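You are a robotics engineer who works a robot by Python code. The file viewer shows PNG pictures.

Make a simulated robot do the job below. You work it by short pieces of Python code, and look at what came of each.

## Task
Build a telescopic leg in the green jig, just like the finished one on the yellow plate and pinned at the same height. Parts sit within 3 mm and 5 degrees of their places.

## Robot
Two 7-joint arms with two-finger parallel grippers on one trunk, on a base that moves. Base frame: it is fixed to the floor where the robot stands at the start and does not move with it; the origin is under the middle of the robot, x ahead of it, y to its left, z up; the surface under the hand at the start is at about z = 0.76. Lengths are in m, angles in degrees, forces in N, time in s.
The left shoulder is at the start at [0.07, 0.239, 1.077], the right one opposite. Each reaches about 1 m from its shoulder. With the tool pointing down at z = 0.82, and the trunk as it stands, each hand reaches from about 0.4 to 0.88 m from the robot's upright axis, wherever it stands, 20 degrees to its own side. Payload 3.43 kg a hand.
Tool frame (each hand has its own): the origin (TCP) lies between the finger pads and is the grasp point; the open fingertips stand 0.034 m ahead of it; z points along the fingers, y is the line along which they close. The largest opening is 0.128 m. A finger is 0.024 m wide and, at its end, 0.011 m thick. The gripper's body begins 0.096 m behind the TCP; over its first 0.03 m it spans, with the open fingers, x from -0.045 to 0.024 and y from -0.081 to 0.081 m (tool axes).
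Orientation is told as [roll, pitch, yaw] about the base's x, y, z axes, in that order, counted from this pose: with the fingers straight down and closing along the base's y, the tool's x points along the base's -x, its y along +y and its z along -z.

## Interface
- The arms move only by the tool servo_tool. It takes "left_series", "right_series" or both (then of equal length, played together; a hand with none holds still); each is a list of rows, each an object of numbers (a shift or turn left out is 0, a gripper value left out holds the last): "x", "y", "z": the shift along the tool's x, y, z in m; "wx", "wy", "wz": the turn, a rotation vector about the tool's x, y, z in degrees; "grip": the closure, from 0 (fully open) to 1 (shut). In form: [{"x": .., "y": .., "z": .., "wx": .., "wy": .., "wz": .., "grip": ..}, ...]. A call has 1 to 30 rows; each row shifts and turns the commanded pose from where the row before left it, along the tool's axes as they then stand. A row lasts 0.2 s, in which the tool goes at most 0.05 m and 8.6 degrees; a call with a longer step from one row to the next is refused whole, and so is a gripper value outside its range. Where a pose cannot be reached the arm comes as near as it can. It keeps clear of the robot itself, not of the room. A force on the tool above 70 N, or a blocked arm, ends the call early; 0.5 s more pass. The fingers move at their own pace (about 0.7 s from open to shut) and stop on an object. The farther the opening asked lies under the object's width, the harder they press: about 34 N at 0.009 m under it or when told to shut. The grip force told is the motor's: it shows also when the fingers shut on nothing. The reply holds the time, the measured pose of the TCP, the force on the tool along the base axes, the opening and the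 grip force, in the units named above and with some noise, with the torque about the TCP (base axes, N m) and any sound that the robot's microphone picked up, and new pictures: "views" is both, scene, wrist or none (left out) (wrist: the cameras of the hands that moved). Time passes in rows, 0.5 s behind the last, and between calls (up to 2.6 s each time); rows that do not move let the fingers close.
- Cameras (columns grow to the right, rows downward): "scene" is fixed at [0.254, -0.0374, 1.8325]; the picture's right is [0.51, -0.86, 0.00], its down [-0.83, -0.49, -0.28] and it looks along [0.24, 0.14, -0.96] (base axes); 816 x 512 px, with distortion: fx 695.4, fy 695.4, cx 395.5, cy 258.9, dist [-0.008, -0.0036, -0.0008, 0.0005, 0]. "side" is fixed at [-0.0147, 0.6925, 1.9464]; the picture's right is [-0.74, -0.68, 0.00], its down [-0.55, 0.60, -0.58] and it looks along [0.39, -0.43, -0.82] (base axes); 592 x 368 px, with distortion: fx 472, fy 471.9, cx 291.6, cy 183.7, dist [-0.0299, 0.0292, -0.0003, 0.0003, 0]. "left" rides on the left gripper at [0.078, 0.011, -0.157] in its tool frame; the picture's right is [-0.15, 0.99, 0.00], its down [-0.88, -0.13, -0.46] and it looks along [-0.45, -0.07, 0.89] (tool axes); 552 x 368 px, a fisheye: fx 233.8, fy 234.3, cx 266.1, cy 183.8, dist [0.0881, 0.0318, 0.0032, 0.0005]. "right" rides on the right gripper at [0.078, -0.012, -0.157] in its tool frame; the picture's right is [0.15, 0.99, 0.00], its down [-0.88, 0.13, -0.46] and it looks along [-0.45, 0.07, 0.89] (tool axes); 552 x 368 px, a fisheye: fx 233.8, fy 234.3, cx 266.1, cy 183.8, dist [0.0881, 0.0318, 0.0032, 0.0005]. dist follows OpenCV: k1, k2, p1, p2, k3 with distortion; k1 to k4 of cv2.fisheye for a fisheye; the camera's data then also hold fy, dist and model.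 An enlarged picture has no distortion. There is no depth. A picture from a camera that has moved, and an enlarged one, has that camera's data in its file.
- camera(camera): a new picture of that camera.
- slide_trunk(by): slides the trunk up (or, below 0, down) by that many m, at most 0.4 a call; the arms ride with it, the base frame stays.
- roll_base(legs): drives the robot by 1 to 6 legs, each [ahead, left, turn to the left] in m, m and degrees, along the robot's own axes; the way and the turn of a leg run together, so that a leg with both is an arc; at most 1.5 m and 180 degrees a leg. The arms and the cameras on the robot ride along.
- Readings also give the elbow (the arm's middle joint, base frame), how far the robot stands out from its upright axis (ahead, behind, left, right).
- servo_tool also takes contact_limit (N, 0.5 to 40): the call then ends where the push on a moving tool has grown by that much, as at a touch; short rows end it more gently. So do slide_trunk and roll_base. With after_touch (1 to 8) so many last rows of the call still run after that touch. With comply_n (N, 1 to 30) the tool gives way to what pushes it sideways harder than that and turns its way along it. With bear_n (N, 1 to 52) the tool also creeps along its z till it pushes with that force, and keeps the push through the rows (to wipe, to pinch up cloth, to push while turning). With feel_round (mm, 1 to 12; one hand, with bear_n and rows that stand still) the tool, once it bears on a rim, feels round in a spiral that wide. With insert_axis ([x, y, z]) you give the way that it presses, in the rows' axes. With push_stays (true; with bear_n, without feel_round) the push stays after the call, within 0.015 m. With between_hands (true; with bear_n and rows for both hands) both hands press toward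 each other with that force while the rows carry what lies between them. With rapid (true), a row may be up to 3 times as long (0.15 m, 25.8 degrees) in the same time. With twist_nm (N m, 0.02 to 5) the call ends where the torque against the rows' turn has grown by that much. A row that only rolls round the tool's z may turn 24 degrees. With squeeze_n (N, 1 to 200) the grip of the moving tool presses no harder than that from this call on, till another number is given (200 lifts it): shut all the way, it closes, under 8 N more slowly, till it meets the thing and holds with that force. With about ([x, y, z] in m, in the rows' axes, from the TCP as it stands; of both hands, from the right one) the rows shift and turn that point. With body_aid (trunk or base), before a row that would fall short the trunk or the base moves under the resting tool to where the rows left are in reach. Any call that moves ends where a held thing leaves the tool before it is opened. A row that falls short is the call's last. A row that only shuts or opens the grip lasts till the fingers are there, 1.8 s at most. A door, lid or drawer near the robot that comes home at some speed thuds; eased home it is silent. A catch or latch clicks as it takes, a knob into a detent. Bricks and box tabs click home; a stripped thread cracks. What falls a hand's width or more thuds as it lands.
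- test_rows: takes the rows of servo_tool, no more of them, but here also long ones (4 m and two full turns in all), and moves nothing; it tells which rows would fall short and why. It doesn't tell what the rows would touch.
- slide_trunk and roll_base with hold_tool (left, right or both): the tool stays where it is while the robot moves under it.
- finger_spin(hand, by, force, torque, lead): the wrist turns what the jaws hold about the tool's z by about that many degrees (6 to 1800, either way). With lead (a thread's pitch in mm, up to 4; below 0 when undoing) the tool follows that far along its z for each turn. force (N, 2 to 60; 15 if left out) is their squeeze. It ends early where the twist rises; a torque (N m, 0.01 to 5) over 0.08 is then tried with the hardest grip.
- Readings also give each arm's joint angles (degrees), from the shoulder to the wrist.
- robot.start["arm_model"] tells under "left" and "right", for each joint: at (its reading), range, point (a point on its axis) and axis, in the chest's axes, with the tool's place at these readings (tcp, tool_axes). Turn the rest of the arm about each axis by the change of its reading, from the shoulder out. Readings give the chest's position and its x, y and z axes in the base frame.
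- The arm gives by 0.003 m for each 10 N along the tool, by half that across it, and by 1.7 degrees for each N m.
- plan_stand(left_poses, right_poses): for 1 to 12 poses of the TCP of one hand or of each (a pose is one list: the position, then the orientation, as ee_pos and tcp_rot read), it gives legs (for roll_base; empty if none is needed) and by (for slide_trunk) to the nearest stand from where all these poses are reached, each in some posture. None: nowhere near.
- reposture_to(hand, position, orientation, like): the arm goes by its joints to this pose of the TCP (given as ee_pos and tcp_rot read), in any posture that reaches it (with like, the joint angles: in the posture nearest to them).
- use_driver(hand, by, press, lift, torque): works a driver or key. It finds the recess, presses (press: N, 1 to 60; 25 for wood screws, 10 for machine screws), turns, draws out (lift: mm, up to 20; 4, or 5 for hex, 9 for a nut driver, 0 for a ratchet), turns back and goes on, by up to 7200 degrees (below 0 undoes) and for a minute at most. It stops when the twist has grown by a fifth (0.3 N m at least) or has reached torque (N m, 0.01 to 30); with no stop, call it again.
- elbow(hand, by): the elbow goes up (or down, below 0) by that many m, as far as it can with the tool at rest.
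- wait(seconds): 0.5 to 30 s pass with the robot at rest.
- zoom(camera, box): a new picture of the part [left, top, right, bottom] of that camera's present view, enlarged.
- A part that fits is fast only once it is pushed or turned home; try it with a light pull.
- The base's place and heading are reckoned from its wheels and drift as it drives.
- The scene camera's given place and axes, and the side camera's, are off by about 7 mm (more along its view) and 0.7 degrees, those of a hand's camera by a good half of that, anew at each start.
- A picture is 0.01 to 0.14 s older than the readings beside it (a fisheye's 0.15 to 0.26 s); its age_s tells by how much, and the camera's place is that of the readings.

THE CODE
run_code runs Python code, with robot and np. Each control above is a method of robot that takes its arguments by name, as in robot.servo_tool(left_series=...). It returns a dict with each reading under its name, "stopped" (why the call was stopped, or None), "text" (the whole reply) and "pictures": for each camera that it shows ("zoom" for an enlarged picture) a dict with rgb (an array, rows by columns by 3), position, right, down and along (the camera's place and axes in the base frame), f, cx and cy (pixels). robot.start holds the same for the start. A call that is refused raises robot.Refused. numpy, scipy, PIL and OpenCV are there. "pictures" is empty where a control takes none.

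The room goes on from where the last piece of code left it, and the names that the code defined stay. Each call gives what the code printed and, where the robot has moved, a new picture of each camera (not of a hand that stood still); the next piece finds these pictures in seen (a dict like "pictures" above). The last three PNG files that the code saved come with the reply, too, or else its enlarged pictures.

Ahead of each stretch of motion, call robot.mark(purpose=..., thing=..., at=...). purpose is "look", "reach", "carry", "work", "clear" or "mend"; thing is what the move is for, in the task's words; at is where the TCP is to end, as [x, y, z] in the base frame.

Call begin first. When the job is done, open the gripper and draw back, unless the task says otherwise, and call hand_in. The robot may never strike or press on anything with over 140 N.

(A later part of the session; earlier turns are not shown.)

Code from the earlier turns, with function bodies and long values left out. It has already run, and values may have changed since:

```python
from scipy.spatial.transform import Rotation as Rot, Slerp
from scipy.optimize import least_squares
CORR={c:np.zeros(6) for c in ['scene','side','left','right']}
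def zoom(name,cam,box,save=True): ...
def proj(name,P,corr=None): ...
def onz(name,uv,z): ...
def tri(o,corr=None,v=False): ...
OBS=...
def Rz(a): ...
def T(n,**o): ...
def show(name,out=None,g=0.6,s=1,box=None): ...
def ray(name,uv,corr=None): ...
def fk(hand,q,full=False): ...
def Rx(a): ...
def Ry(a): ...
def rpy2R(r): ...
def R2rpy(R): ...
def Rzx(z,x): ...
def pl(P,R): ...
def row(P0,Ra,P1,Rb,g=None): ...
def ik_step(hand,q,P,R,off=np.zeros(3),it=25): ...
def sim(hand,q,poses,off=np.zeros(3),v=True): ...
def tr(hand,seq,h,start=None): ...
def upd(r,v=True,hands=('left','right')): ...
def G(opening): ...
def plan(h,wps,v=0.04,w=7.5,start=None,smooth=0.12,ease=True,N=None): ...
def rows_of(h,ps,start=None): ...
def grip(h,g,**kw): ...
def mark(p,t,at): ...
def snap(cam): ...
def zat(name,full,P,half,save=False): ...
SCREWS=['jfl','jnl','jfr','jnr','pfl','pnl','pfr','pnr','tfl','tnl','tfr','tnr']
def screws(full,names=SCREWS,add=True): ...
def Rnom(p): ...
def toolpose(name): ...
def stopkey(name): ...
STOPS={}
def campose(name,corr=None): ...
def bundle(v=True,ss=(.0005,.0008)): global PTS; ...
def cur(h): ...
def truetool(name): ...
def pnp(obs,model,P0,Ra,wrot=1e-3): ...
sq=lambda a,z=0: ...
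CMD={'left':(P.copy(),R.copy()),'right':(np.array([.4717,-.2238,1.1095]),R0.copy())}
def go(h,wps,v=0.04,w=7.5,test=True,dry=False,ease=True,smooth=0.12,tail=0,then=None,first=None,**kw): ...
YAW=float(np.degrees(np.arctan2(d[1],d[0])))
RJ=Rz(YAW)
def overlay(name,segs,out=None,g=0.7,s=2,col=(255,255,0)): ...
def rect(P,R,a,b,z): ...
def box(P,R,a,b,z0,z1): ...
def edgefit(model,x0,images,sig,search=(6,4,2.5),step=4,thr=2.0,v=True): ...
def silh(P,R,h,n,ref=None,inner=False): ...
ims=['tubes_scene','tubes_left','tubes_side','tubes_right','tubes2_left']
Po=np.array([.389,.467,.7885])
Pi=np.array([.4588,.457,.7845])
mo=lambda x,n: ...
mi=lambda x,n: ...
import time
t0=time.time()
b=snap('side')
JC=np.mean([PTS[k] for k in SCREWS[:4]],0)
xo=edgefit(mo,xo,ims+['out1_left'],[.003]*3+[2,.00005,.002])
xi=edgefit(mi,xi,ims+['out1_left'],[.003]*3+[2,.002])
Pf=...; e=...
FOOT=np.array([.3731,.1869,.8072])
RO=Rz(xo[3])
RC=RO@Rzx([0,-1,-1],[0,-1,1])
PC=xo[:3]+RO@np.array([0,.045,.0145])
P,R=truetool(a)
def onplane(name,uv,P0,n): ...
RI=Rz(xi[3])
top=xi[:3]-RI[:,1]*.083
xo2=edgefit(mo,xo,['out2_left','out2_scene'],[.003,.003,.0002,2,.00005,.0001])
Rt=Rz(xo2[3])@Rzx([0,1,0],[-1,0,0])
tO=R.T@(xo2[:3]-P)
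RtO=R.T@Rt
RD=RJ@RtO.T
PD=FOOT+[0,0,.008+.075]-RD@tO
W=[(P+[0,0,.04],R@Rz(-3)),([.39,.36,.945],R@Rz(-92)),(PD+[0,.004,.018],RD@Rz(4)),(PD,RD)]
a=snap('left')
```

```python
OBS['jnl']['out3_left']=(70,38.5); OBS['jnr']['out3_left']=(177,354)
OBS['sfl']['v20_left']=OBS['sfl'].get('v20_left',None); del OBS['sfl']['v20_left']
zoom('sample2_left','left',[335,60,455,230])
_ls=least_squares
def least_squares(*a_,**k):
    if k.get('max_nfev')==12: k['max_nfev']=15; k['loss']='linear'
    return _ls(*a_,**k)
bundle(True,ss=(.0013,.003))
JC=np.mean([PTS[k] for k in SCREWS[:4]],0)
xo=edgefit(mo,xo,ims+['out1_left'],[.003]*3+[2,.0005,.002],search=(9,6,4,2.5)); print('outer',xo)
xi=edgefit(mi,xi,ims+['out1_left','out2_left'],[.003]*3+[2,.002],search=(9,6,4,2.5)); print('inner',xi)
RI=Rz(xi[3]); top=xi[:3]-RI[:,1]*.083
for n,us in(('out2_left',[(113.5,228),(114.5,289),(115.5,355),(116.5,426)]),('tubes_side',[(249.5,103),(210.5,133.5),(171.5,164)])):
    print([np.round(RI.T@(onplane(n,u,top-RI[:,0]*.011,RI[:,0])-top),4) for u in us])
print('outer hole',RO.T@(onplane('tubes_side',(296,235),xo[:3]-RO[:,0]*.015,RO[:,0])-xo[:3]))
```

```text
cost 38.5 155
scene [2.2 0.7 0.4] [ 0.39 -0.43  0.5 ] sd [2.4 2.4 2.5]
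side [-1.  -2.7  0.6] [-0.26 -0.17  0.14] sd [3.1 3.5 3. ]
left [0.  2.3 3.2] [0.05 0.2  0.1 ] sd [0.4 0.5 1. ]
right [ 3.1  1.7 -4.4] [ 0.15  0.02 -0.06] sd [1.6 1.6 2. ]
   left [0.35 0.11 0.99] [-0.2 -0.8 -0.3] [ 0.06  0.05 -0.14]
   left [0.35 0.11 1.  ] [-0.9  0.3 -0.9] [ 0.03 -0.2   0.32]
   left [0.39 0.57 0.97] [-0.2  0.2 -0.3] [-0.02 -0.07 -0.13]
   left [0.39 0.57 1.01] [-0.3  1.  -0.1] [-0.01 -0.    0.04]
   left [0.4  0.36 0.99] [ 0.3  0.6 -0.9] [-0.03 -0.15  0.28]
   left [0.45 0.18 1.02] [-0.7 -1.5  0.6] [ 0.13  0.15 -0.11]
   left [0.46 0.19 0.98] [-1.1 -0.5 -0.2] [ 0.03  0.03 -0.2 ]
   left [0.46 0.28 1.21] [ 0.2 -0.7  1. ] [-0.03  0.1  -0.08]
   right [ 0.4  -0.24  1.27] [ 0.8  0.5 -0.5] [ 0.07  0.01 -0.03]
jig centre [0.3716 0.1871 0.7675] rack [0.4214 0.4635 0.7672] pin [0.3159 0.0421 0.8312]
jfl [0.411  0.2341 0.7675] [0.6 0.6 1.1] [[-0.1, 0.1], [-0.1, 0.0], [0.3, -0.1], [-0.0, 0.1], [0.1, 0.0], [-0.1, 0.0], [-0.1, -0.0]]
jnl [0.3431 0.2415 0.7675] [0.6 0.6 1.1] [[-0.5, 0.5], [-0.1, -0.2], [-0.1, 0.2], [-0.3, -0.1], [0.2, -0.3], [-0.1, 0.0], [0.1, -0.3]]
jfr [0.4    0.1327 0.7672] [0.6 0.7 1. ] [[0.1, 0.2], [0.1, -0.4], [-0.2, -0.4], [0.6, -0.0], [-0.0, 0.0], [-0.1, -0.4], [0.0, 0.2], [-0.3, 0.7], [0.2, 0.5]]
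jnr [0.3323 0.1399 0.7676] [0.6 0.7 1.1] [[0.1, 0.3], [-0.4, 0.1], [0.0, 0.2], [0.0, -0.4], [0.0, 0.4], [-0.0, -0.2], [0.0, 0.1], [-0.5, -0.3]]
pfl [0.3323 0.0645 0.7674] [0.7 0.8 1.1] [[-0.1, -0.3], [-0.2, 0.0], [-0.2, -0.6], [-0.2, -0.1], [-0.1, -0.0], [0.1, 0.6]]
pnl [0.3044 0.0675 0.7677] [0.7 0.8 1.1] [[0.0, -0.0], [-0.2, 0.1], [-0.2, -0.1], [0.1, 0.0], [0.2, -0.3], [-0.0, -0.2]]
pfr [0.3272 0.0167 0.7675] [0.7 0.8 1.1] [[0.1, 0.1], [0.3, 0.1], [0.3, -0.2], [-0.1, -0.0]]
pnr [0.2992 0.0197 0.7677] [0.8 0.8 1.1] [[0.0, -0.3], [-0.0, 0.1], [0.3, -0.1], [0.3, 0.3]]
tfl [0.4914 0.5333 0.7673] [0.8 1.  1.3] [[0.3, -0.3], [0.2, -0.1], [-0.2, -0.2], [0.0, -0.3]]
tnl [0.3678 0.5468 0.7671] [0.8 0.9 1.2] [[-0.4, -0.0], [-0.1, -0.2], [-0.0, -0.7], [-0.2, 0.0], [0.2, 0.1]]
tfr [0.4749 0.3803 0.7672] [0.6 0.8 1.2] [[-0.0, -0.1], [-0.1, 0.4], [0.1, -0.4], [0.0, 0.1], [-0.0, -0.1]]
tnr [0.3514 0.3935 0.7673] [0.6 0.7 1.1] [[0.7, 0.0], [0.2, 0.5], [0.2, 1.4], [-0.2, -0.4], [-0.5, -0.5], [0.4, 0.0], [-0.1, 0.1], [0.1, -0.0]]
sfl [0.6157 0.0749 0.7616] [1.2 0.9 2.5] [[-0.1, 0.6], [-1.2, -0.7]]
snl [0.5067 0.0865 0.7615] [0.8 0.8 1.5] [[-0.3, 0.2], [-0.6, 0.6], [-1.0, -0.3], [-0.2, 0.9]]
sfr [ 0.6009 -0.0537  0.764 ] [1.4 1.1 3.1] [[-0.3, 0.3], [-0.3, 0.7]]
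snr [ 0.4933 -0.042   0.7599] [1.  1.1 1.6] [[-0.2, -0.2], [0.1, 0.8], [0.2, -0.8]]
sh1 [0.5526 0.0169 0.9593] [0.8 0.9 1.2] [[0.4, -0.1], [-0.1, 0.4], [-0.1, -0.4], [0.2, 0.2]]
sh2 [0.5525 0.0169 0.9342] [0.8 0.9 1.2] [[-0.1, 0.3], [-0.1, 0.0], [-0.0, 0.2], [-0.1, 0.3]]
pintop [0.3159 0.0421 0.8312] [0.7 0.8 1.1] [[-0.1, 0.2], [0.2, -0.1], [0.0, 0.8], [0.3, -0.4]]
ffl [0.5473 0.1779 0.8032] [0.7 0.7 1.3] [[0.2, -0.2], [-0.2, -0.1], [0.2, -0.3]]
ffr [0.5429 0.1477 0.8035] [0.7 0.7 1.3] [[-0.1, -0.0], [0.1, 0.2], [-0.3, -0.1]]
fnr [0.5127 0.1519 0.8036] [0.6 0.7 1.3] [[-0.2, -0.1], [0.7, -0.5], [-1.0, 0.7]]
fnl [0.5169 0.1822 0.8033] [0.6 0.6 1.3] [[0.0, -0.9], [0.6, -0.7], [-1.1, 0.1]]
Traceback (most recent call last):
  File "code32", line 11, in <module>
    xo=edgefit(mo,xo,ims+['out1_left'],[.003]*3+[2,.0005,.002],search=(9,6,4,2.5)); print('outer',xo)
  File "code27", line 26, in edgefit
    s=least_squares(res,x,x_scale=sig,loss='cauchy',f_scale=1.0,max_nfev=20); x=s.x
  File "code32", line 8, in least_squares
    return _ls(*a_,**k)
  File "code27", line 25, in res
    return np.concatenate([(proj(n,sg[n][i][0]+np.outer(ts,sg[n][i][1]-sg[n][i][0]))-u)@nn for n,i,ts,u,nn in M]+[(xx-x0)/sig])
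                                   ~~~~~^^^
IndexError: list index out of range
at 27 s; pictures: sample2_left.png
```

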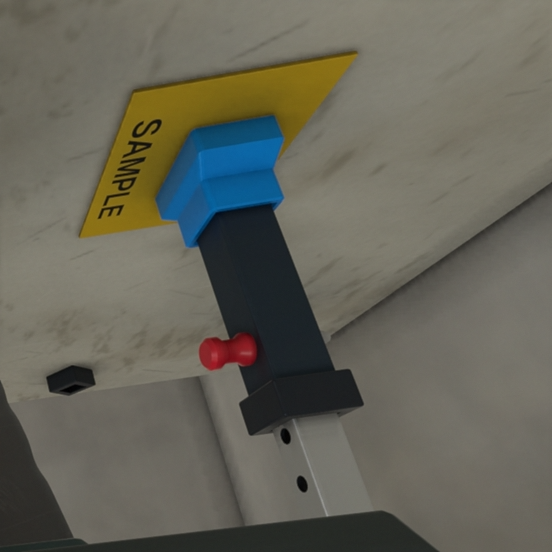

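```python
def silh(P,R,h,n,ref,inner=False,h0=None):
    Pr,Rr=ref; c=Rr.T@(campose(n)[1]-Pr); out=[]; h0=h if h0 is None else h0
    for k in range(3):
        i,j=(k+1)%3,(k+2)%3
        for si in(1,-1):
            for sj in(1,-1):
                vi,vj=si*c[i]>h0[i],sj*c[j]>h0[j]
                if vi!=vj or (inner and vi and vj):
                    e=np.zeros(3); e[i]=si*h[i]; e[j]=sj*h[j]; d=np.zeros(3); d[k]=h[k]; out.append((P+R@(e-d),P+R@(e+d)))
    return out
sh=np.array([-.002,-.0003,.0028])
mo=lambda x,n: silh(x[:3],Rz(x[3]),[x[4],x[5],x[4]],n,(Po,RJ),h0=[.015,.075,.015])
mi=lambda x,n: [s for s in silh(x[:3],Rz(x[3]),[x[4],.083,x[4]],n,(Pi,RJ),h0=[.011,.083,.011]) if (s[0][1]+s[1][1])/2<.5]
xo=edgefit(mo,np.r_[xo[:3]+sh,xo[3:]],ims+['out1_left'],[.003]*3+[2,.0005,.002]); print('outer',xo)
xi=edgefit(mi,np.r_[xi[:3]+sh,xi[3:]],ims+['out1_left','out2_left'],[.003]*3+[2,.002]); print('inner',xi)
RI=Rz(xi[3]); top=xi[:3]-RI[:,1]*.083
for n,us in(('out2_left',[(113.5,228),(114.5,289),(115.5,355),(116.5,426)]),('tubes_side',[(249.5,103),(210.5,133.5),(171.5,164)])):
    print([np.round(RI.T@(onplane(n,u,top-RI[:,0]*.011,RI[:,0])-top),4) for u in us])
print('outer hole',RO.T@(onplane('tubes_side',(296,235),xo[:3]-RO[:,0]*.015,RO[:,0])-xo[:3]))
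print('plug',[RI.T@(tri(o)-top) for o in(dict(tubes_scene=(289,29),tubes_left=(423,377),tubes_right=(334,426)),dict(tubes_scene=(251,68),tubes_left=(436,320),tubes_right=(366,394)))])
mf=lambda x,n: rect(x[:3],Rz(x[3]),x[4],x[4],0)
xf=edgefit(mf,np.r_[JC[:2]+[-.0004,0],.8095,YAW,.0153],['foot6_scene','foot6_side'],[.002]*3+[2,.0003],search=(4,3,2)); print('socket',xf)
def pose6(x): return x[:3],Rot.from_rotvec(x[3:6],degrees=True).as_matrix()@RJ
def tube_model(hw,L,ref):
    def m(x,n):
        P,R=pose6(x); return silh(P+R[:,2]*L/2,R,[hw,hw,L/2],n,(ref+[0,0,L/2],RJ))
    return m
P,R=truetool(a); Rt=R@RtO; B0=P+R@tO-Rt[:,2]*.075; print('tool',P,R2rpy(R),'pred bottom',B0,Rot.from_matrix(Rt@RJ.T).as_rotvec(degrees=True))
mt=tube_model(.0147,.1495,B0); I3=['out3_left','out3_scene','out3_side']
xt=edgefit(mt,np.r_[B0,0,0,0],I3,[.003]*3+[1,1,1]); print(xt,RJ.T@(xt[:3]-xf[:3]))
for n in I3: overlay(n,mt(xt,n)+mf(xf,n))
```

```text
edgefit n 508 median 0.5
outer [ 0.3868  0.4672  0.7927 -6.1265  0.0147  0.0746]
edgefit n 409 median 0.56
inner [ 0.456   0.4582  0.7888 -6.2744  0.0107]
[array([-0.011 ,  0.0691, -0.0012]), array([-0.011 ,  0.0941, -0.0016]), array([-0.011 ,  0.1192, -0.0019]), array([-0.011 ,  0.1443, -0.0022])]
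[array([-0.011 ,  0.0944, -0.0009]), array([-0.011 ,  0.1196, -0.0012]), array([-0.011 ,  0.1444, -0.0015])]
outer hole [-0.015   0.0346 -0.0016]
plug [array([0.0117, 0.1779, 0.0112]), array([-0.0121,  0.1777,  0.0112])]
edgefit n 173 median 0.01
socket [ 0.3711  0.1867  0.8121 -6.141   0.0152]
tool [0.3737 0.1986 0.9379] [  0.6463 -44.6981 -96.7167] pred bottom [0.373  0.1868 0.8167] [ 0.0829 -0.3027 -0.1736]
edgefit n 240 median 0.6
[ 0.3728  0.1861  0.8153 -0.2468 -0.3947 -1.262 ] [ 0.0018 -0.0004  0.0031]
at 27 s; pictures: out3_left_ov.png, out3_scene_ov.png, out3_side_ov.png
```

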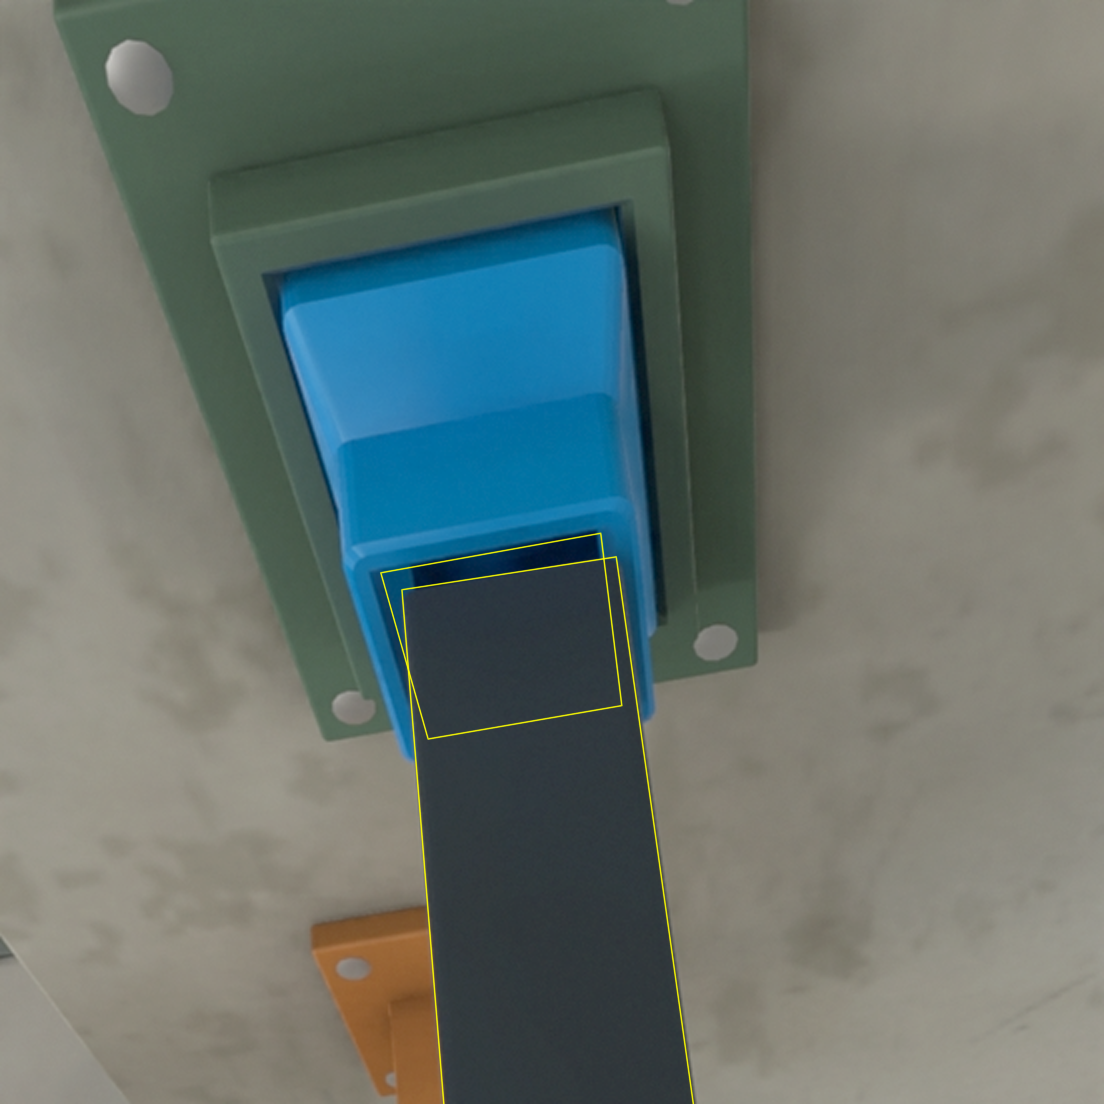

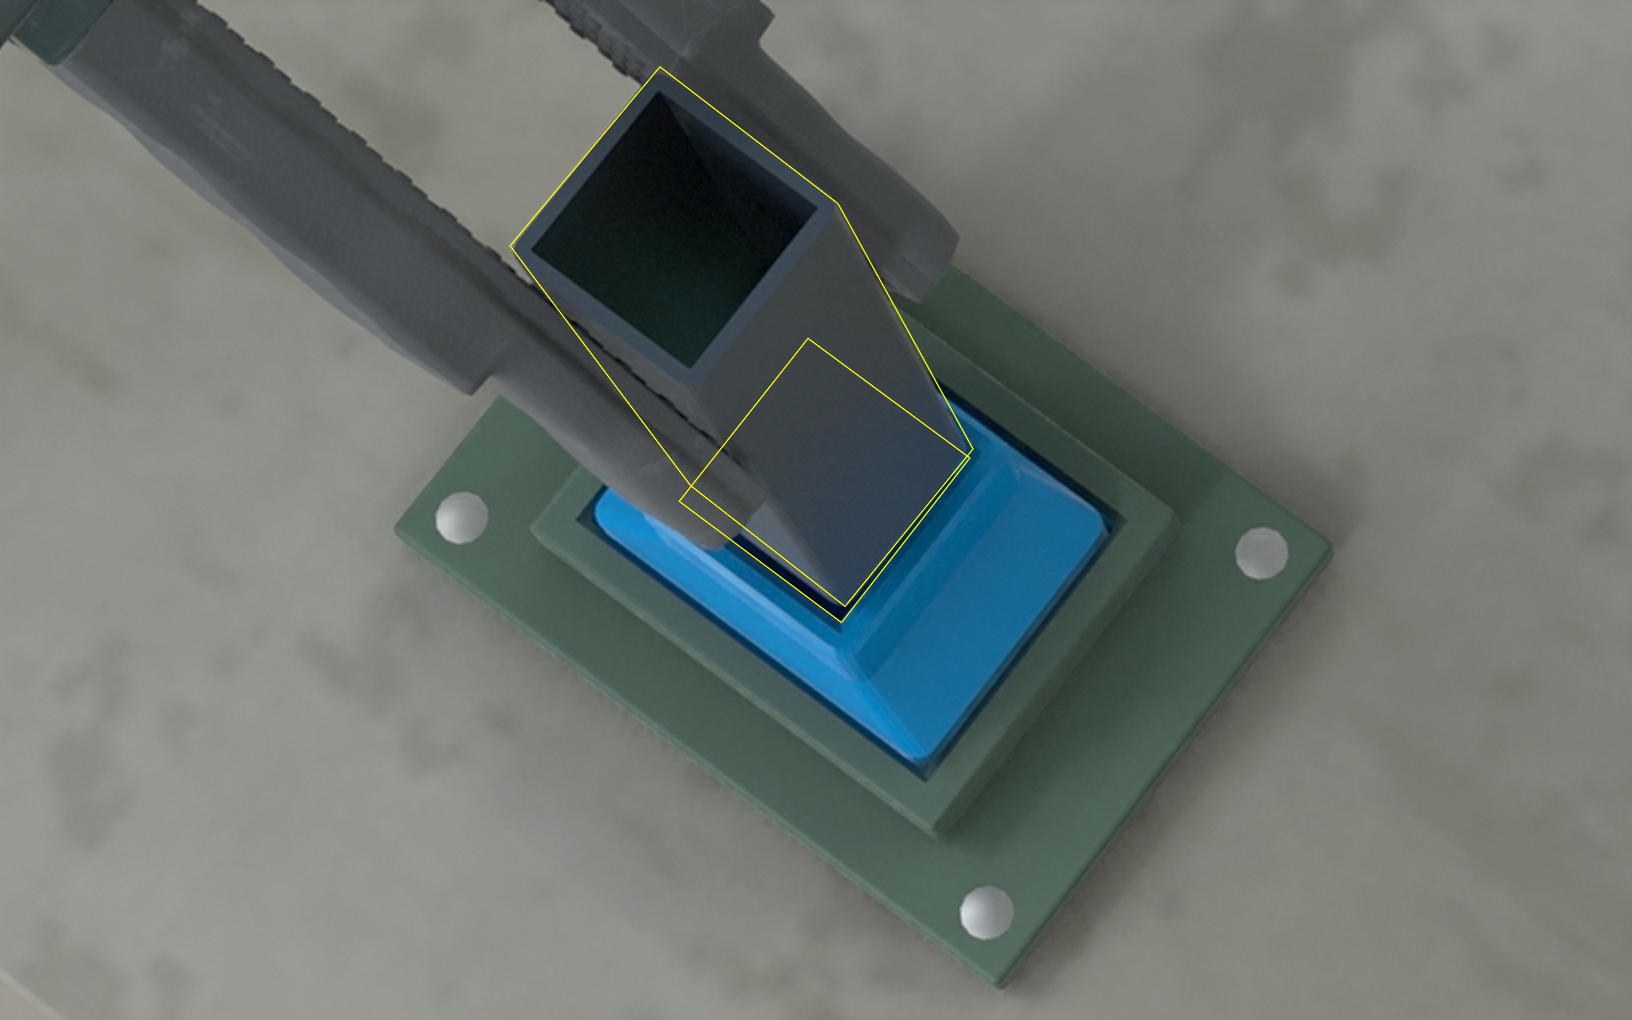

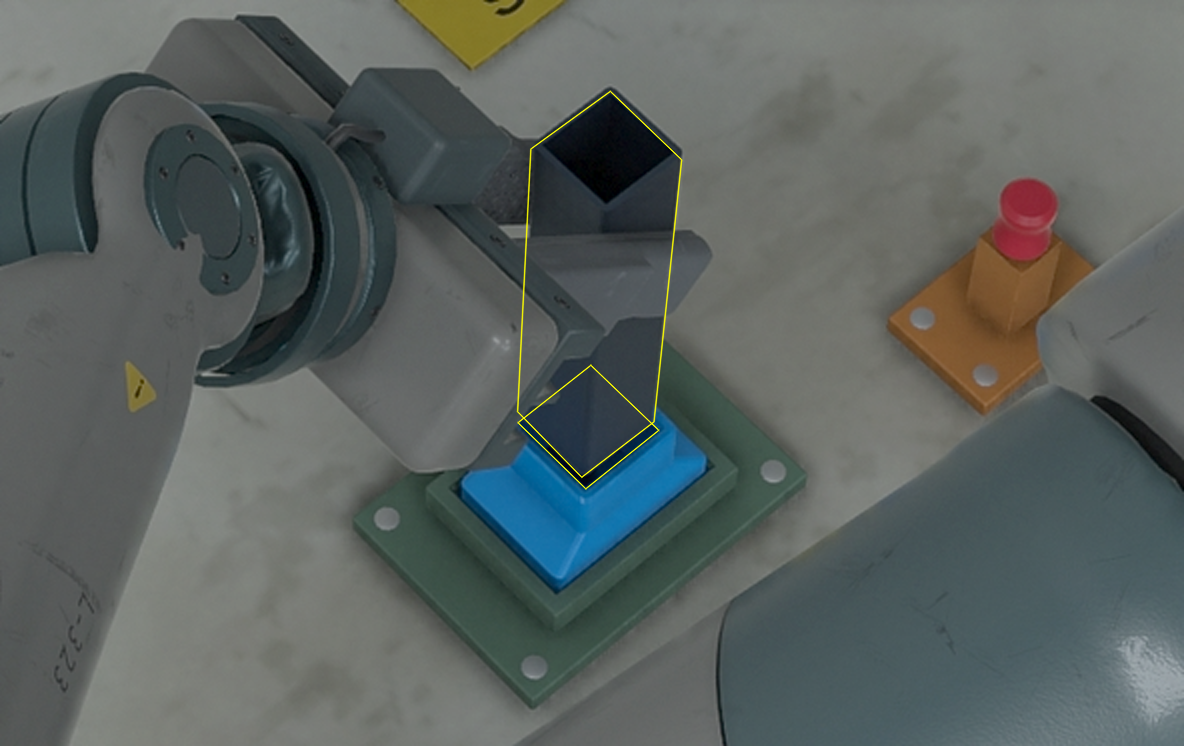

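```python
def correct(h,Pobj,dP,rv):
    """new commanded pose: turn by rv (deg, base) about Pobj, then shift"""
    P,R=CMD[h]; D=Rot.from_rotvec(rv,degrees=True).as_matrix(); return Pobj+D@(P-Pobj)+dP,D@R
CMD['left']=truetool(a)
P1,R1=correct('left',xt[:3],np.array([-.0017,.0006,-.001]),[.15,.38,.7])
mark('carry','dark outer tube',P1-[0,0,.038])
go('left',[(P1,R1),(P1-[0,0,.042],R1)],v=.003,contact_limit=8)
```

```text
time_s: 29.0
left_ee_pos: [0.3749, 0.1974, 0.9331]
left_tcp_rot: [-0.5, -44.7, -95.1]
left_contact_force: [0.8, 0.4, -3.0]
left_torque: [0.09, -0.01, -0.01]
left_opening: 0.03
left_grip_force: 34.0
left_joint angles: [43.5, 69.0, -76.1, 127.4, -85.1, 43.6, 125.5]
left_elbow: [0.2047, 0.6258, 1.1987]
left joints allow a turn about the tool's z of: [290.0, -40.0]
robot x, y, heading: [0.0001, 0.0034, 0.1]
chest position: [0.0047, 0.0006, 1.3243]
stopped in row 5 (left hand): the force on the tool changed by as much as was asked; the commanded pose now lies on the row's line, as far along as the tool got
rows 17 stopped stopped in row 5 (left hand): the force on the tool changed by as much as was asked; the commanded pose now lies on the row's line, as far along as the tool got at [0.3755 0.1969 0.9322] off mm [ 2.8 -2.  37.3] deg [-0.16  0.27  0.38]
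at 29 s; pictures: scene, left, side
```

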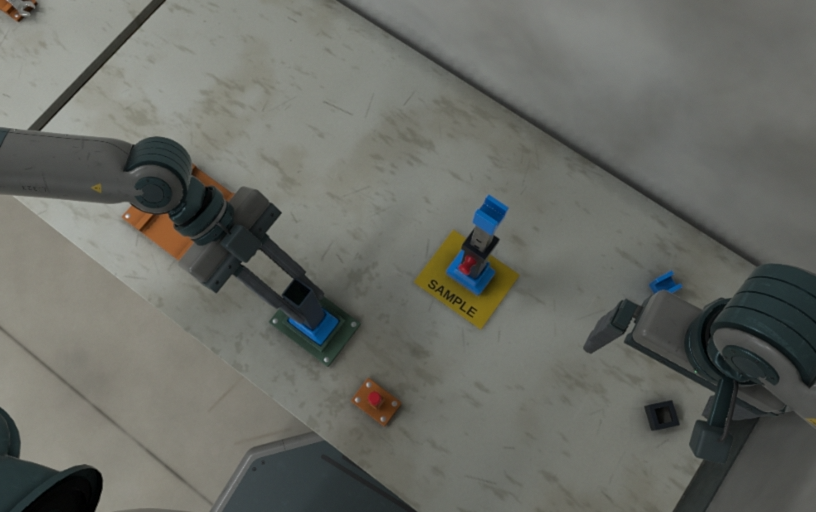

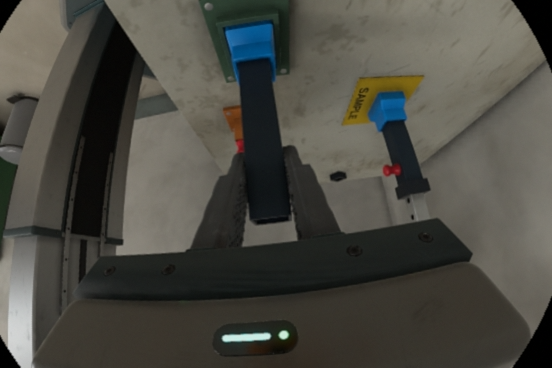

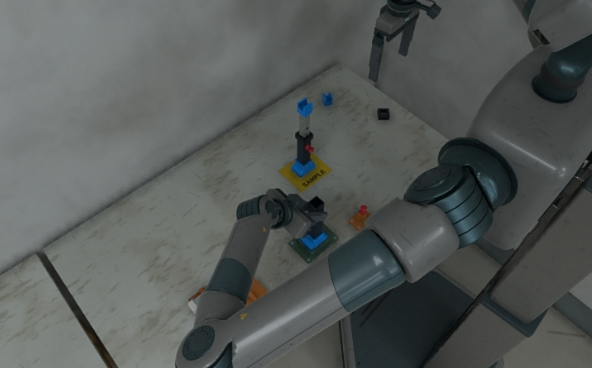

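```python
def localize(full,extra=(),names=SCREWS):
    f_=screws(full,names,add=False); ob=[(n,PTS[s],uv) for s,(n,uv) in f_.items()]+list(extra); k=stopkey(full)
    def res(x):
        c=dict(CORR); c['stops']={k:x}
        return np.concatenate([(proj(n,P,c)-uv)/.7 for n,P,uv in ob]+[x/np.repeat([.0013,.003],3)])
    s=_ls(res,np.zeros(6),x_scale=.001); STOPS[k]=s.x
    P,R=truetool(full); print('loc n',len(ob),'max res',np.round(np.abs(s.fun).max(),1),np.round(s.x[:3]*1000,1),np.round(np.degrees(s.x[3:]),2),'tool',P,R2rpy(R))
    return P,R
a=snap('left')
zoom('out4_left','left',[195,0,315,120],False); zoom('out4_scene','scene',[265,272,360,362],False); zoom('out4_side','side',[280,190,350,262],False)
P,R=localize(a); Rt=R@RtO; B0=P+R@tO-Rt[:,2]*.075; print('pred bottom',B0,Rot.from_matrix(Rt@RJ.T).as_rotvec(degrees=True))
I3=['out4_left','out4_scene','out4_side']
xt=edgefit(mt,np.r_[B0,0,0,0],I3,[.003]*3+[1,1,1]); print(xt,RJ.T@(xt[:3]-xf[:3]))
overlay('out4_left',mt(xt,'out4_left')+mf(xf,0)); show('out4_scene',s=2); show('out4_side',s=2)
```

```text
v23_left {'jfr': [2.2, -2.8], 'pnl': [1.2, -1.6]}
loc n 2 max res 1.7 [-1.6 -0.9 -0.5] [-0.02  0.04 -0.29] tool [0.3742 0.198  0.9315] [ -0.6417 -44.7789 -94.6048]
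pred bottom [0.3718 0.1861 0.8104] [0.0945 0.6166 1.0309]
edgefit n 255 median 0.59
[ 0.3716  0.1862  0.8106 -0.2672  0.4748 -0.2843] [ 0.0006 -0.0005 -0.0015]
at 29 s; pictures: out4_left_ov.png, out4_scene.png, out4_side.png
```

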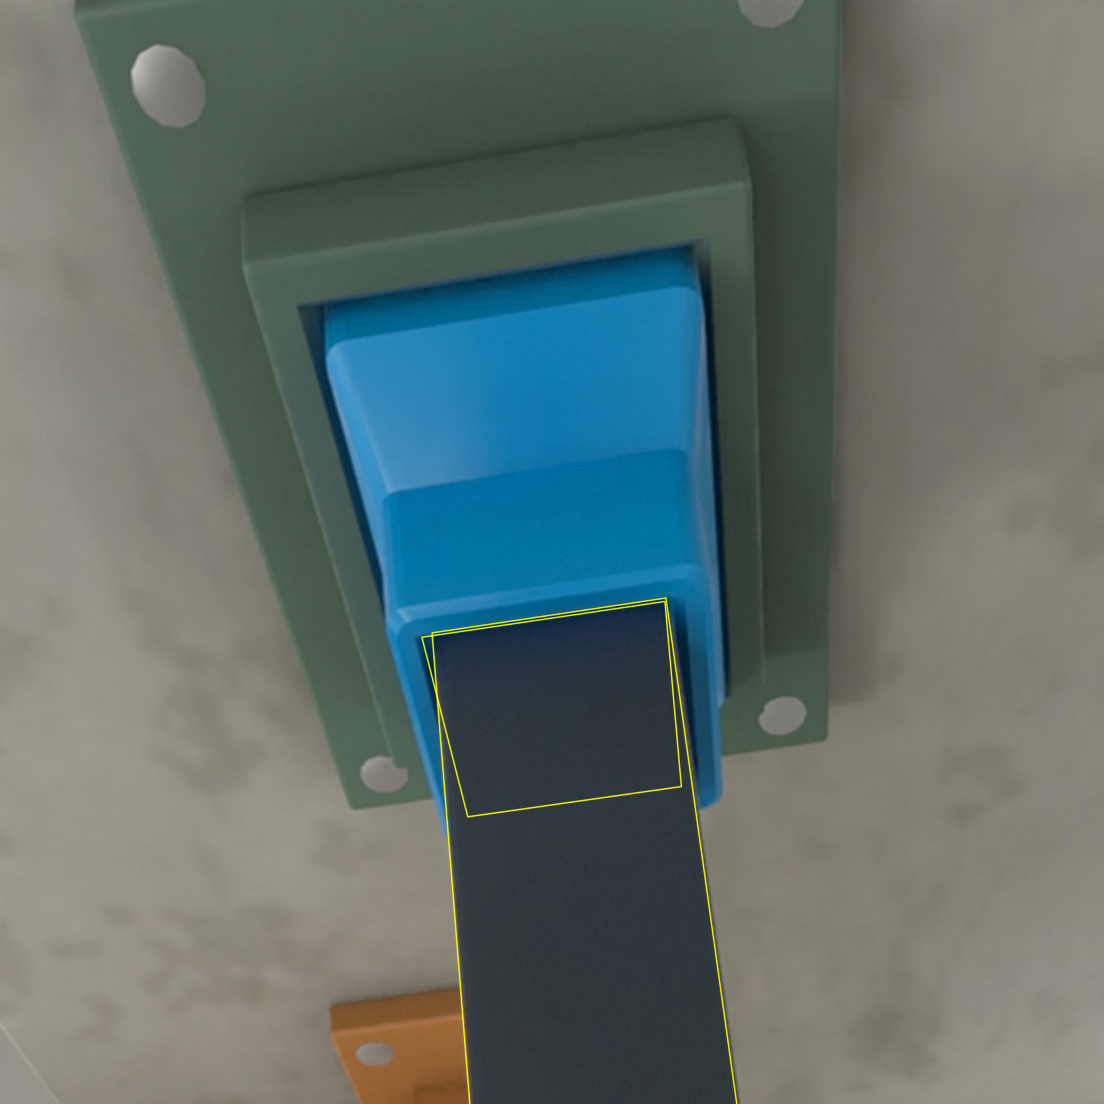

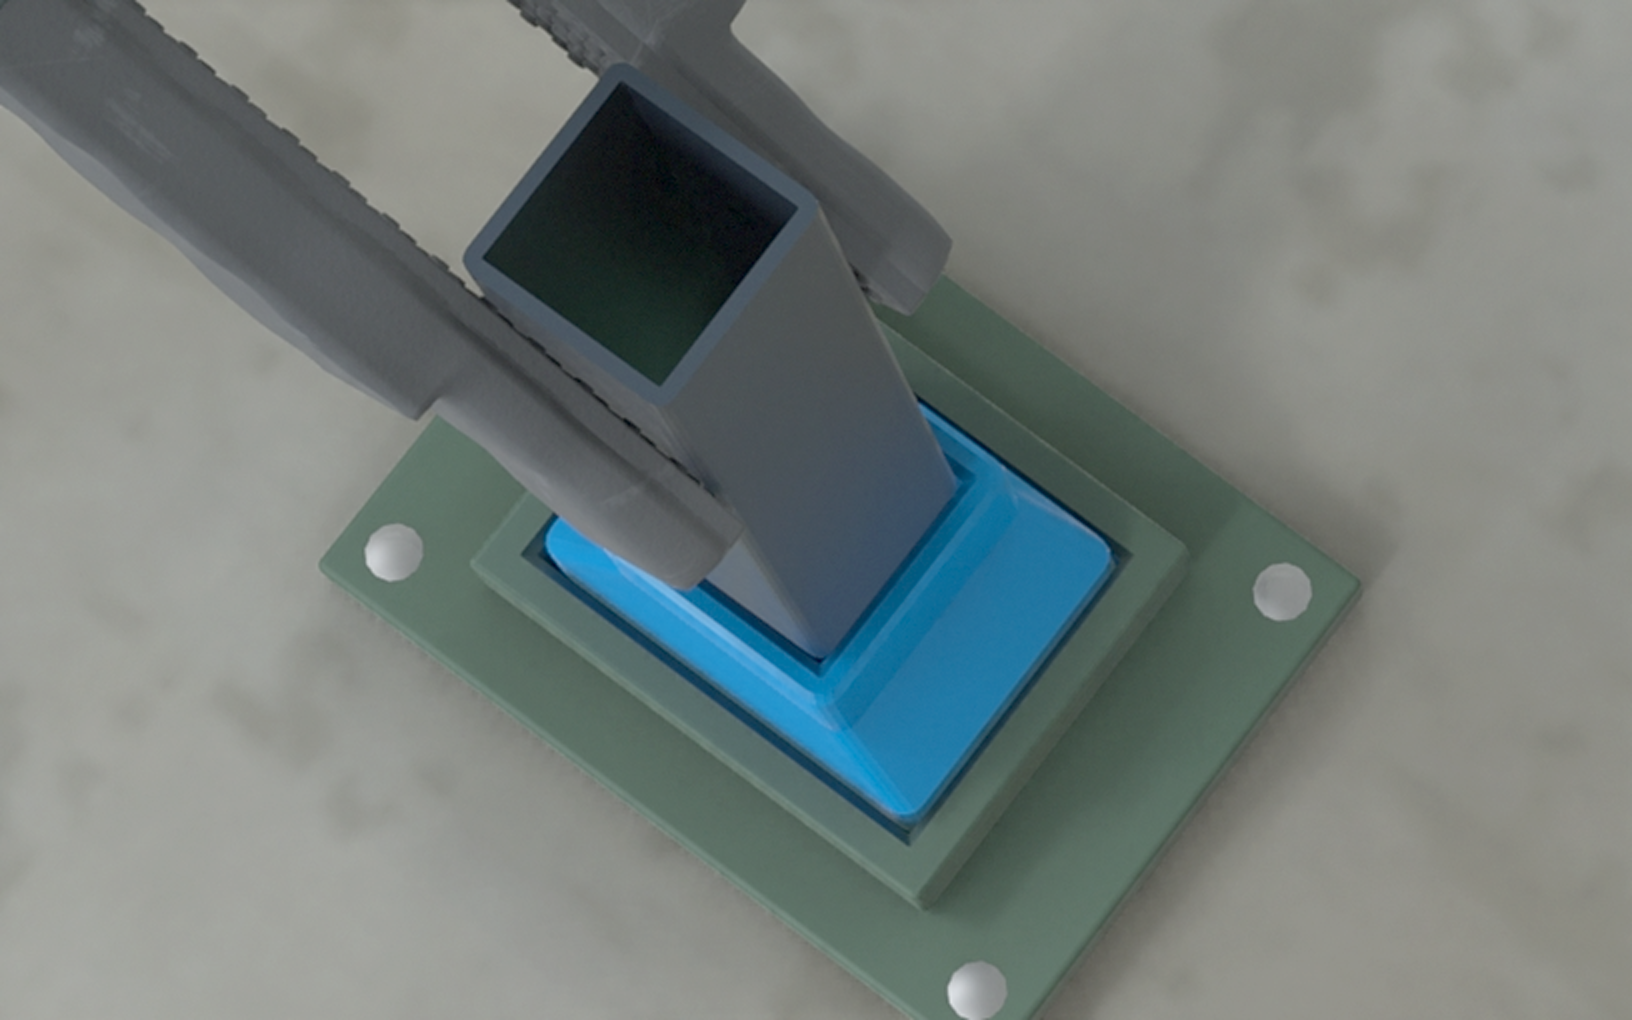

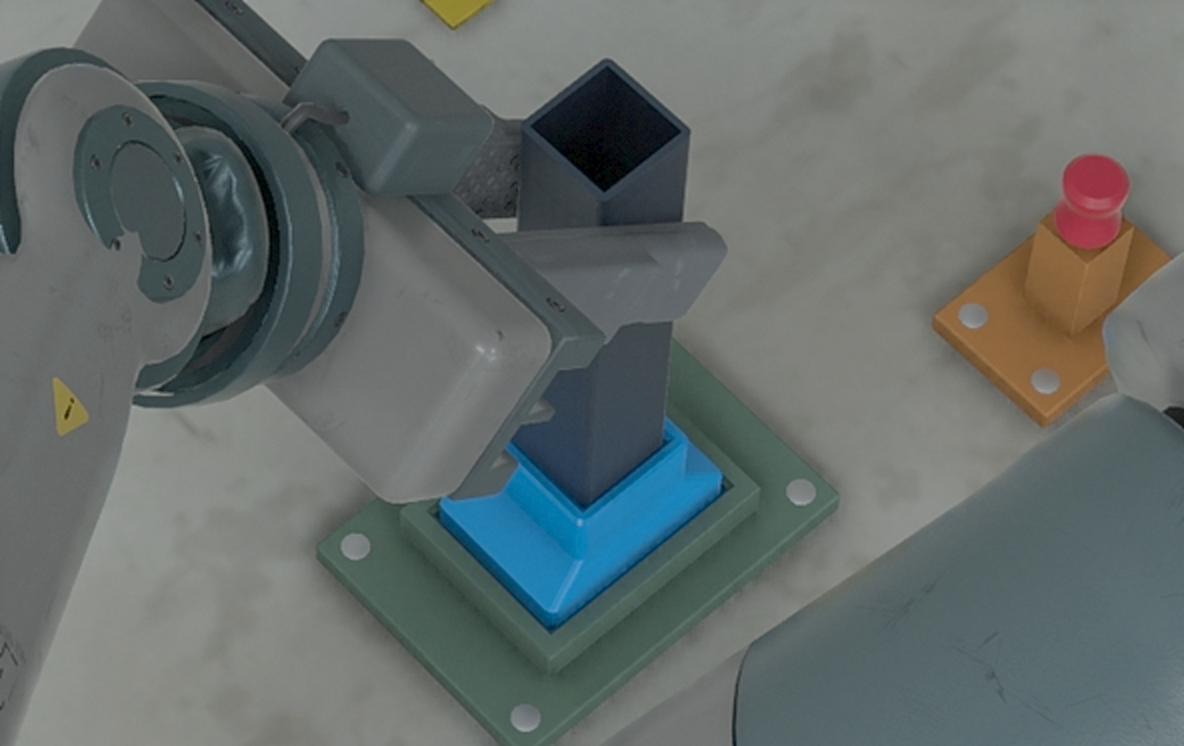

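```python
CMD['left']=(P,R)
P1,R1=correct('left',xt[:3],np.array([0,0.0002,-.010]),[0,-.3,-.15])
mark('work','dark outer tube',P1-[0,0,.024])
go('left',[(P1,R1),(P1-[0,0,.032],R1)],v=.002,contact_limit=20)
```

```text
time_s: 34.0
left_ee_pos: [0.3722, 0.1972, 0.9004]
left_tcp_rot: [-0.2, -44.8, -95.3]
left_contact_force: [-0.5, 0.6, 0.6]
left_torque: [0.05, -0.03, -0.04]
left_opening: 0.03
left_grip_force: 34.0
left_joint angles: [40.6, 67.5, -76.9, 124.2, -86.1, 41.7, 122.3]
left_elbow: [0.2014, 0.6245, 1.183]
left joints allow a turn about the tool's z of: [290.0, -50.0]
robot x, y, heading: [0.0001, 0.0034, 0.1]
chest position: [0.0043, 0.0006, 1.3242]
heard: snap
stopped in row 23 (left hand): the force on the tool changed by as much as was asked; the commanded pose now lies on the row's line, as far along as the tool got
rows 23 stopped stopped in row 23 (left hand): the force on the tool changed by as much as was asked; the commanded pose now lies on the row's line, as far along as the tool got at [0.3746 0.1969 0.9005] off mm [ 1.  -1.3 11. ] deg [-0.06 -0.12 -0.18]
at 34 s; pictures: scene, left, side
```

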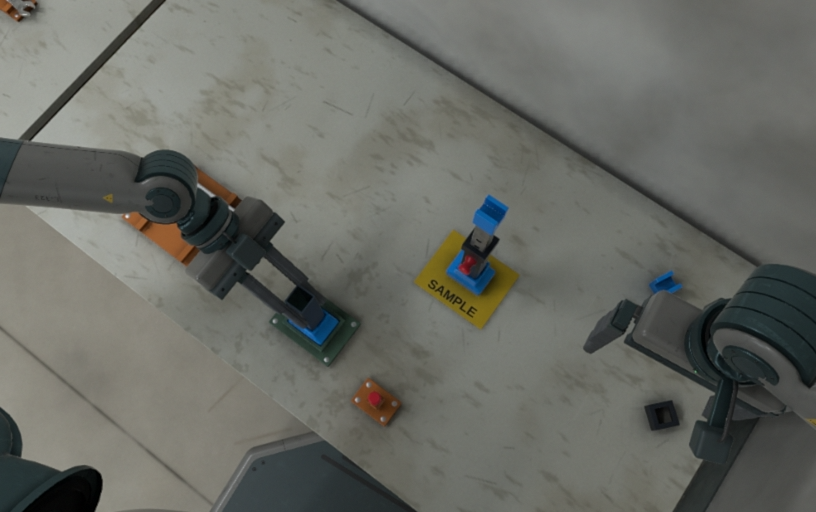

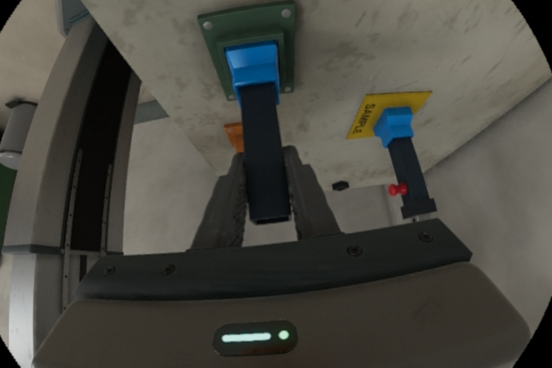

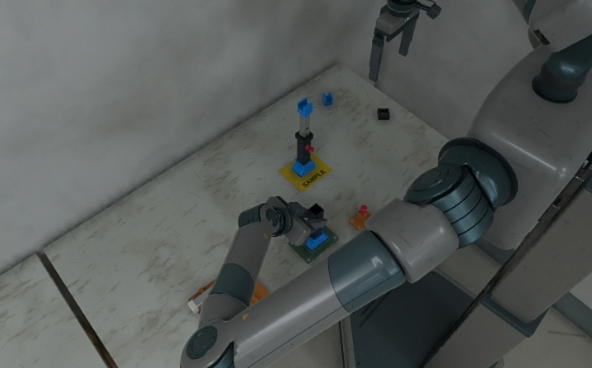

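```python
a=snap('left'); zoom('out5_left','left',[190,5,310,125]); P,R=localize(a); Rt=R@RtO; B0=P+R@tO-Rt[:,2]*.075; print('pred bottom',B0,Rot.from_matrix(Rt@RJ.T).as_rotvec(degrees=True))
CMD['left']=(P,R); Pseat=P.copy(); Rseat=R.copy()
mark('work','dark outer tube',P+[0,0,.0045])
go('left',[(P+[0,0,.0045],R)],v=.003,tail=2)
a=snap('left'); localize(a); zoom('out6_left','left',[190,5,310,125])
```

```text
v26_left {'jfl': [2.1, -1.6], 'jnl': [2.1, -1.4], 'pnl': [1.6, -1.1]}
loc n 3 max res 2.0 [-2.6 -0.3 -1. ] [-0.03  0.15 -0.09] tool [0.3727 0.1984 0.9003] [ -0.1065 -44.8435 -95.1408]
pred bottom [0.3711 0.1863 0.7792] [-0.0046  0.2445  0.8719]
time_s: 35.9
left_ee_pos: [0.373, 0.1973, 0.9053]
left_tcp_rot: [-0.2, -44.3, -95.3]
left_contact_force: [0.4, 1.6, -3.1]
left_mean force: [0.17, 0.43, -3.49]
left_torque: [0.23, -0.06, 0.0]
left_opening: 0.03
left_grip_force: 34.3
left_joint angles: [41.0, 67.5, -76.9, 124.9, -87.1, 42.2, 123.9]
left_elbow: [0.2024, 0.6207, 1.1803]
left joints allow a turn about the tool's z of: [290.0, -50.0]
robot x, y, heading: [0.0001, 0.0034, 0.1]
chest position: [0.0045, 0.0008, 1.3244]
rows 6 stopped None at [0.374  0.1972 0.9045] off mm [ 1.2 -1.2 -0.3] deg [ 0.5  -0.08 -0.1 ]
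v29_left {'jfl': [-0.5, 1.0], 'jnl': [-0.8, 0.9], 'pnl': [-0.6, 1.5]}
loc n 3 max res 1.5 [-1.9 -1.3 -0.2] [-0.24  0.16 -0.08] tool [0.3727 0.1978 0.9039] [ -0.1275 -44.5957 -95.0746]
at 36 s; pictures: scene, left, side, out5_left.png, screws.png, out6_left.png
```

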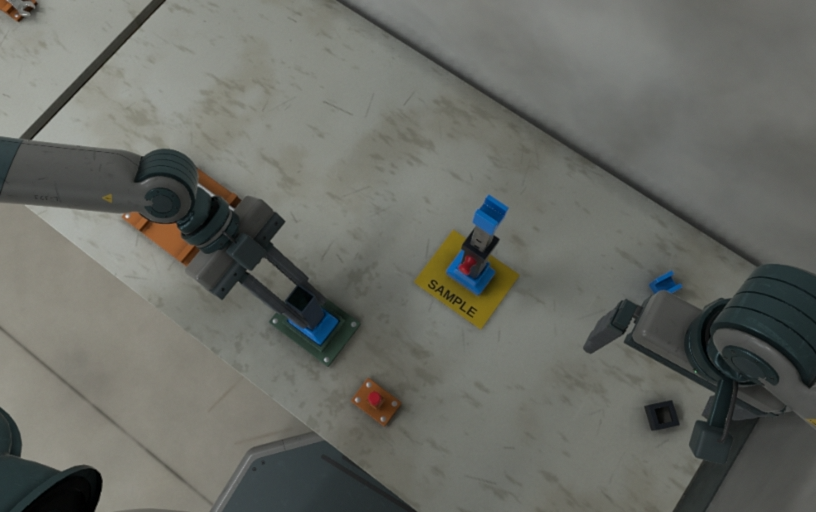

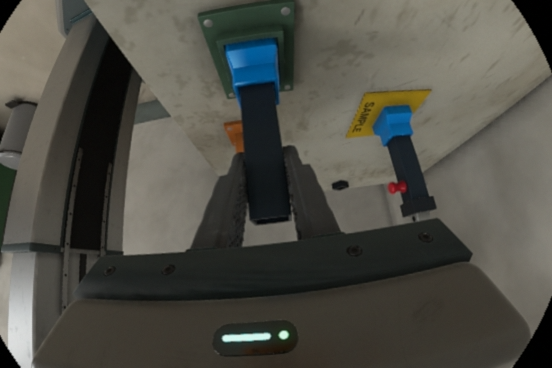

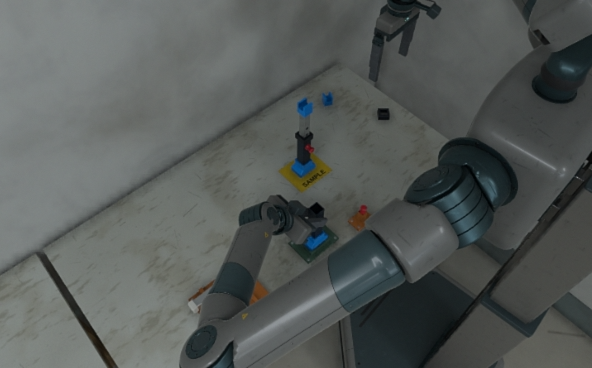

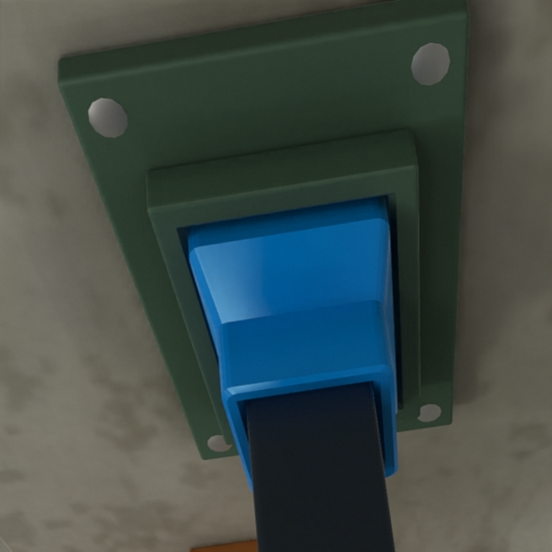

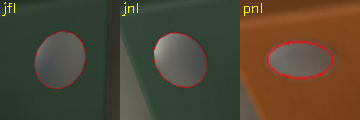

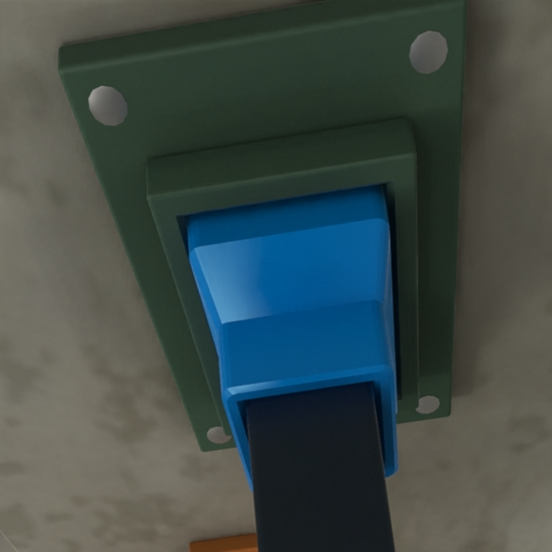

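```python
RI=Rz(xi[3]); top=xi[:3]-RI[:,1]*.083
RE=RI@Rzx([0,0,-1],[0,1,0]); PE=top+RI[:,1]*.0115+[0,0,.0185]
P,R=Pseat+[0,0,.0003],Rseat
mark('carry','dark outer tube',P)
go('left',[(P,R)],v=.003,then=G(.052))
a=snap('left'); zoom('out7_scene','scene',[265,272,360,362])
W=[(P-R[:,2]*.06,R),(PE+[0,-.005,.07],RE),(PE,RE)]
mark('reach','silver inner tube',PE)
go('left',W,v=.03)
a=snap('left'); P,R=localize(a); print(P-PE)
zoom('in1_left','left',[190,30,340,230]); zoom('out8_scene','scene',[265,272,360,362]); zoom('out8_side','side',[280,190,350,262])
```

```text
time_s: 37.8
left_ee_pos: [0.3719, 0.1967, 0.901]
left_tcp_rot: [-0.1, -44.5, -95.3]
left_contact_force: [0.7, -0.8, 0.0]
left_torque: [0.02, 0.01, -0.04]
left_opening: 0.0518
left_grip_force: 0.2
left_joint angles: [40.5, 67.5, -77.0, 124.6, -87.1, 41.7, 123.2]
left_elbow: [0.2022, 0.6239, 1.1833]
left joints allow a turn about the tool's z of: [290.0, -50.0]
robot x, y, heading: [0.0001, 0.0034, 0.1]
chest position: [0.0042, 0.0004, 1.3244]
rows 5 stopped None at [0.3731 0.1967 0.9021] off mm [ 0.3 -1.6  1.5] deg [ 0.37 -0.06  0.  ]
time_s: 41.5
left_ee_pos: [0.4489, 0.3847, 0.8073]
left_tcp_rot: [0.3, 0.1, -96.6]
left_contact_force: [0.0, -0.7, 0.3]
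left_torque: [0.01, -0.03, 0.02]
left_opening: 0.0518
left_grip_force: 0.0
left_joint angles: [46.8, 64.0, -81.5, 111.8, -120.2, 69.1, 135.6]
left_elbow: [0.2301, 0.6064, 1.1818]
left joints allow a turn about the tool's z of: [320.0, -40.0]
robot x, y, heading: [0.0001, 0.0034, 0.1]
chest position: [0.0045, 0.0006, 1.3249]
rows 13 stopped None at [0.4507 0.385  0.8066] off mm [ 2.5 -2.1 -0.7] deg [ 0.06 -0.39 -0.2 ]
v35_left {'tnr': [2.8, -1.6]}
loc n 1 max res 1.6 [-2.1 -0.5 -0.9] [ 0.04 -0.17  0.01] tool [0.4485 0.3866 0.8071] [  0.2484   0.1559 -96.5641]
[ 0.0003 -0.0005 -0.0001]
at 41 s; pictures: scene, left, side, in1_left.png, out8_scene.png, out8_side.png
```

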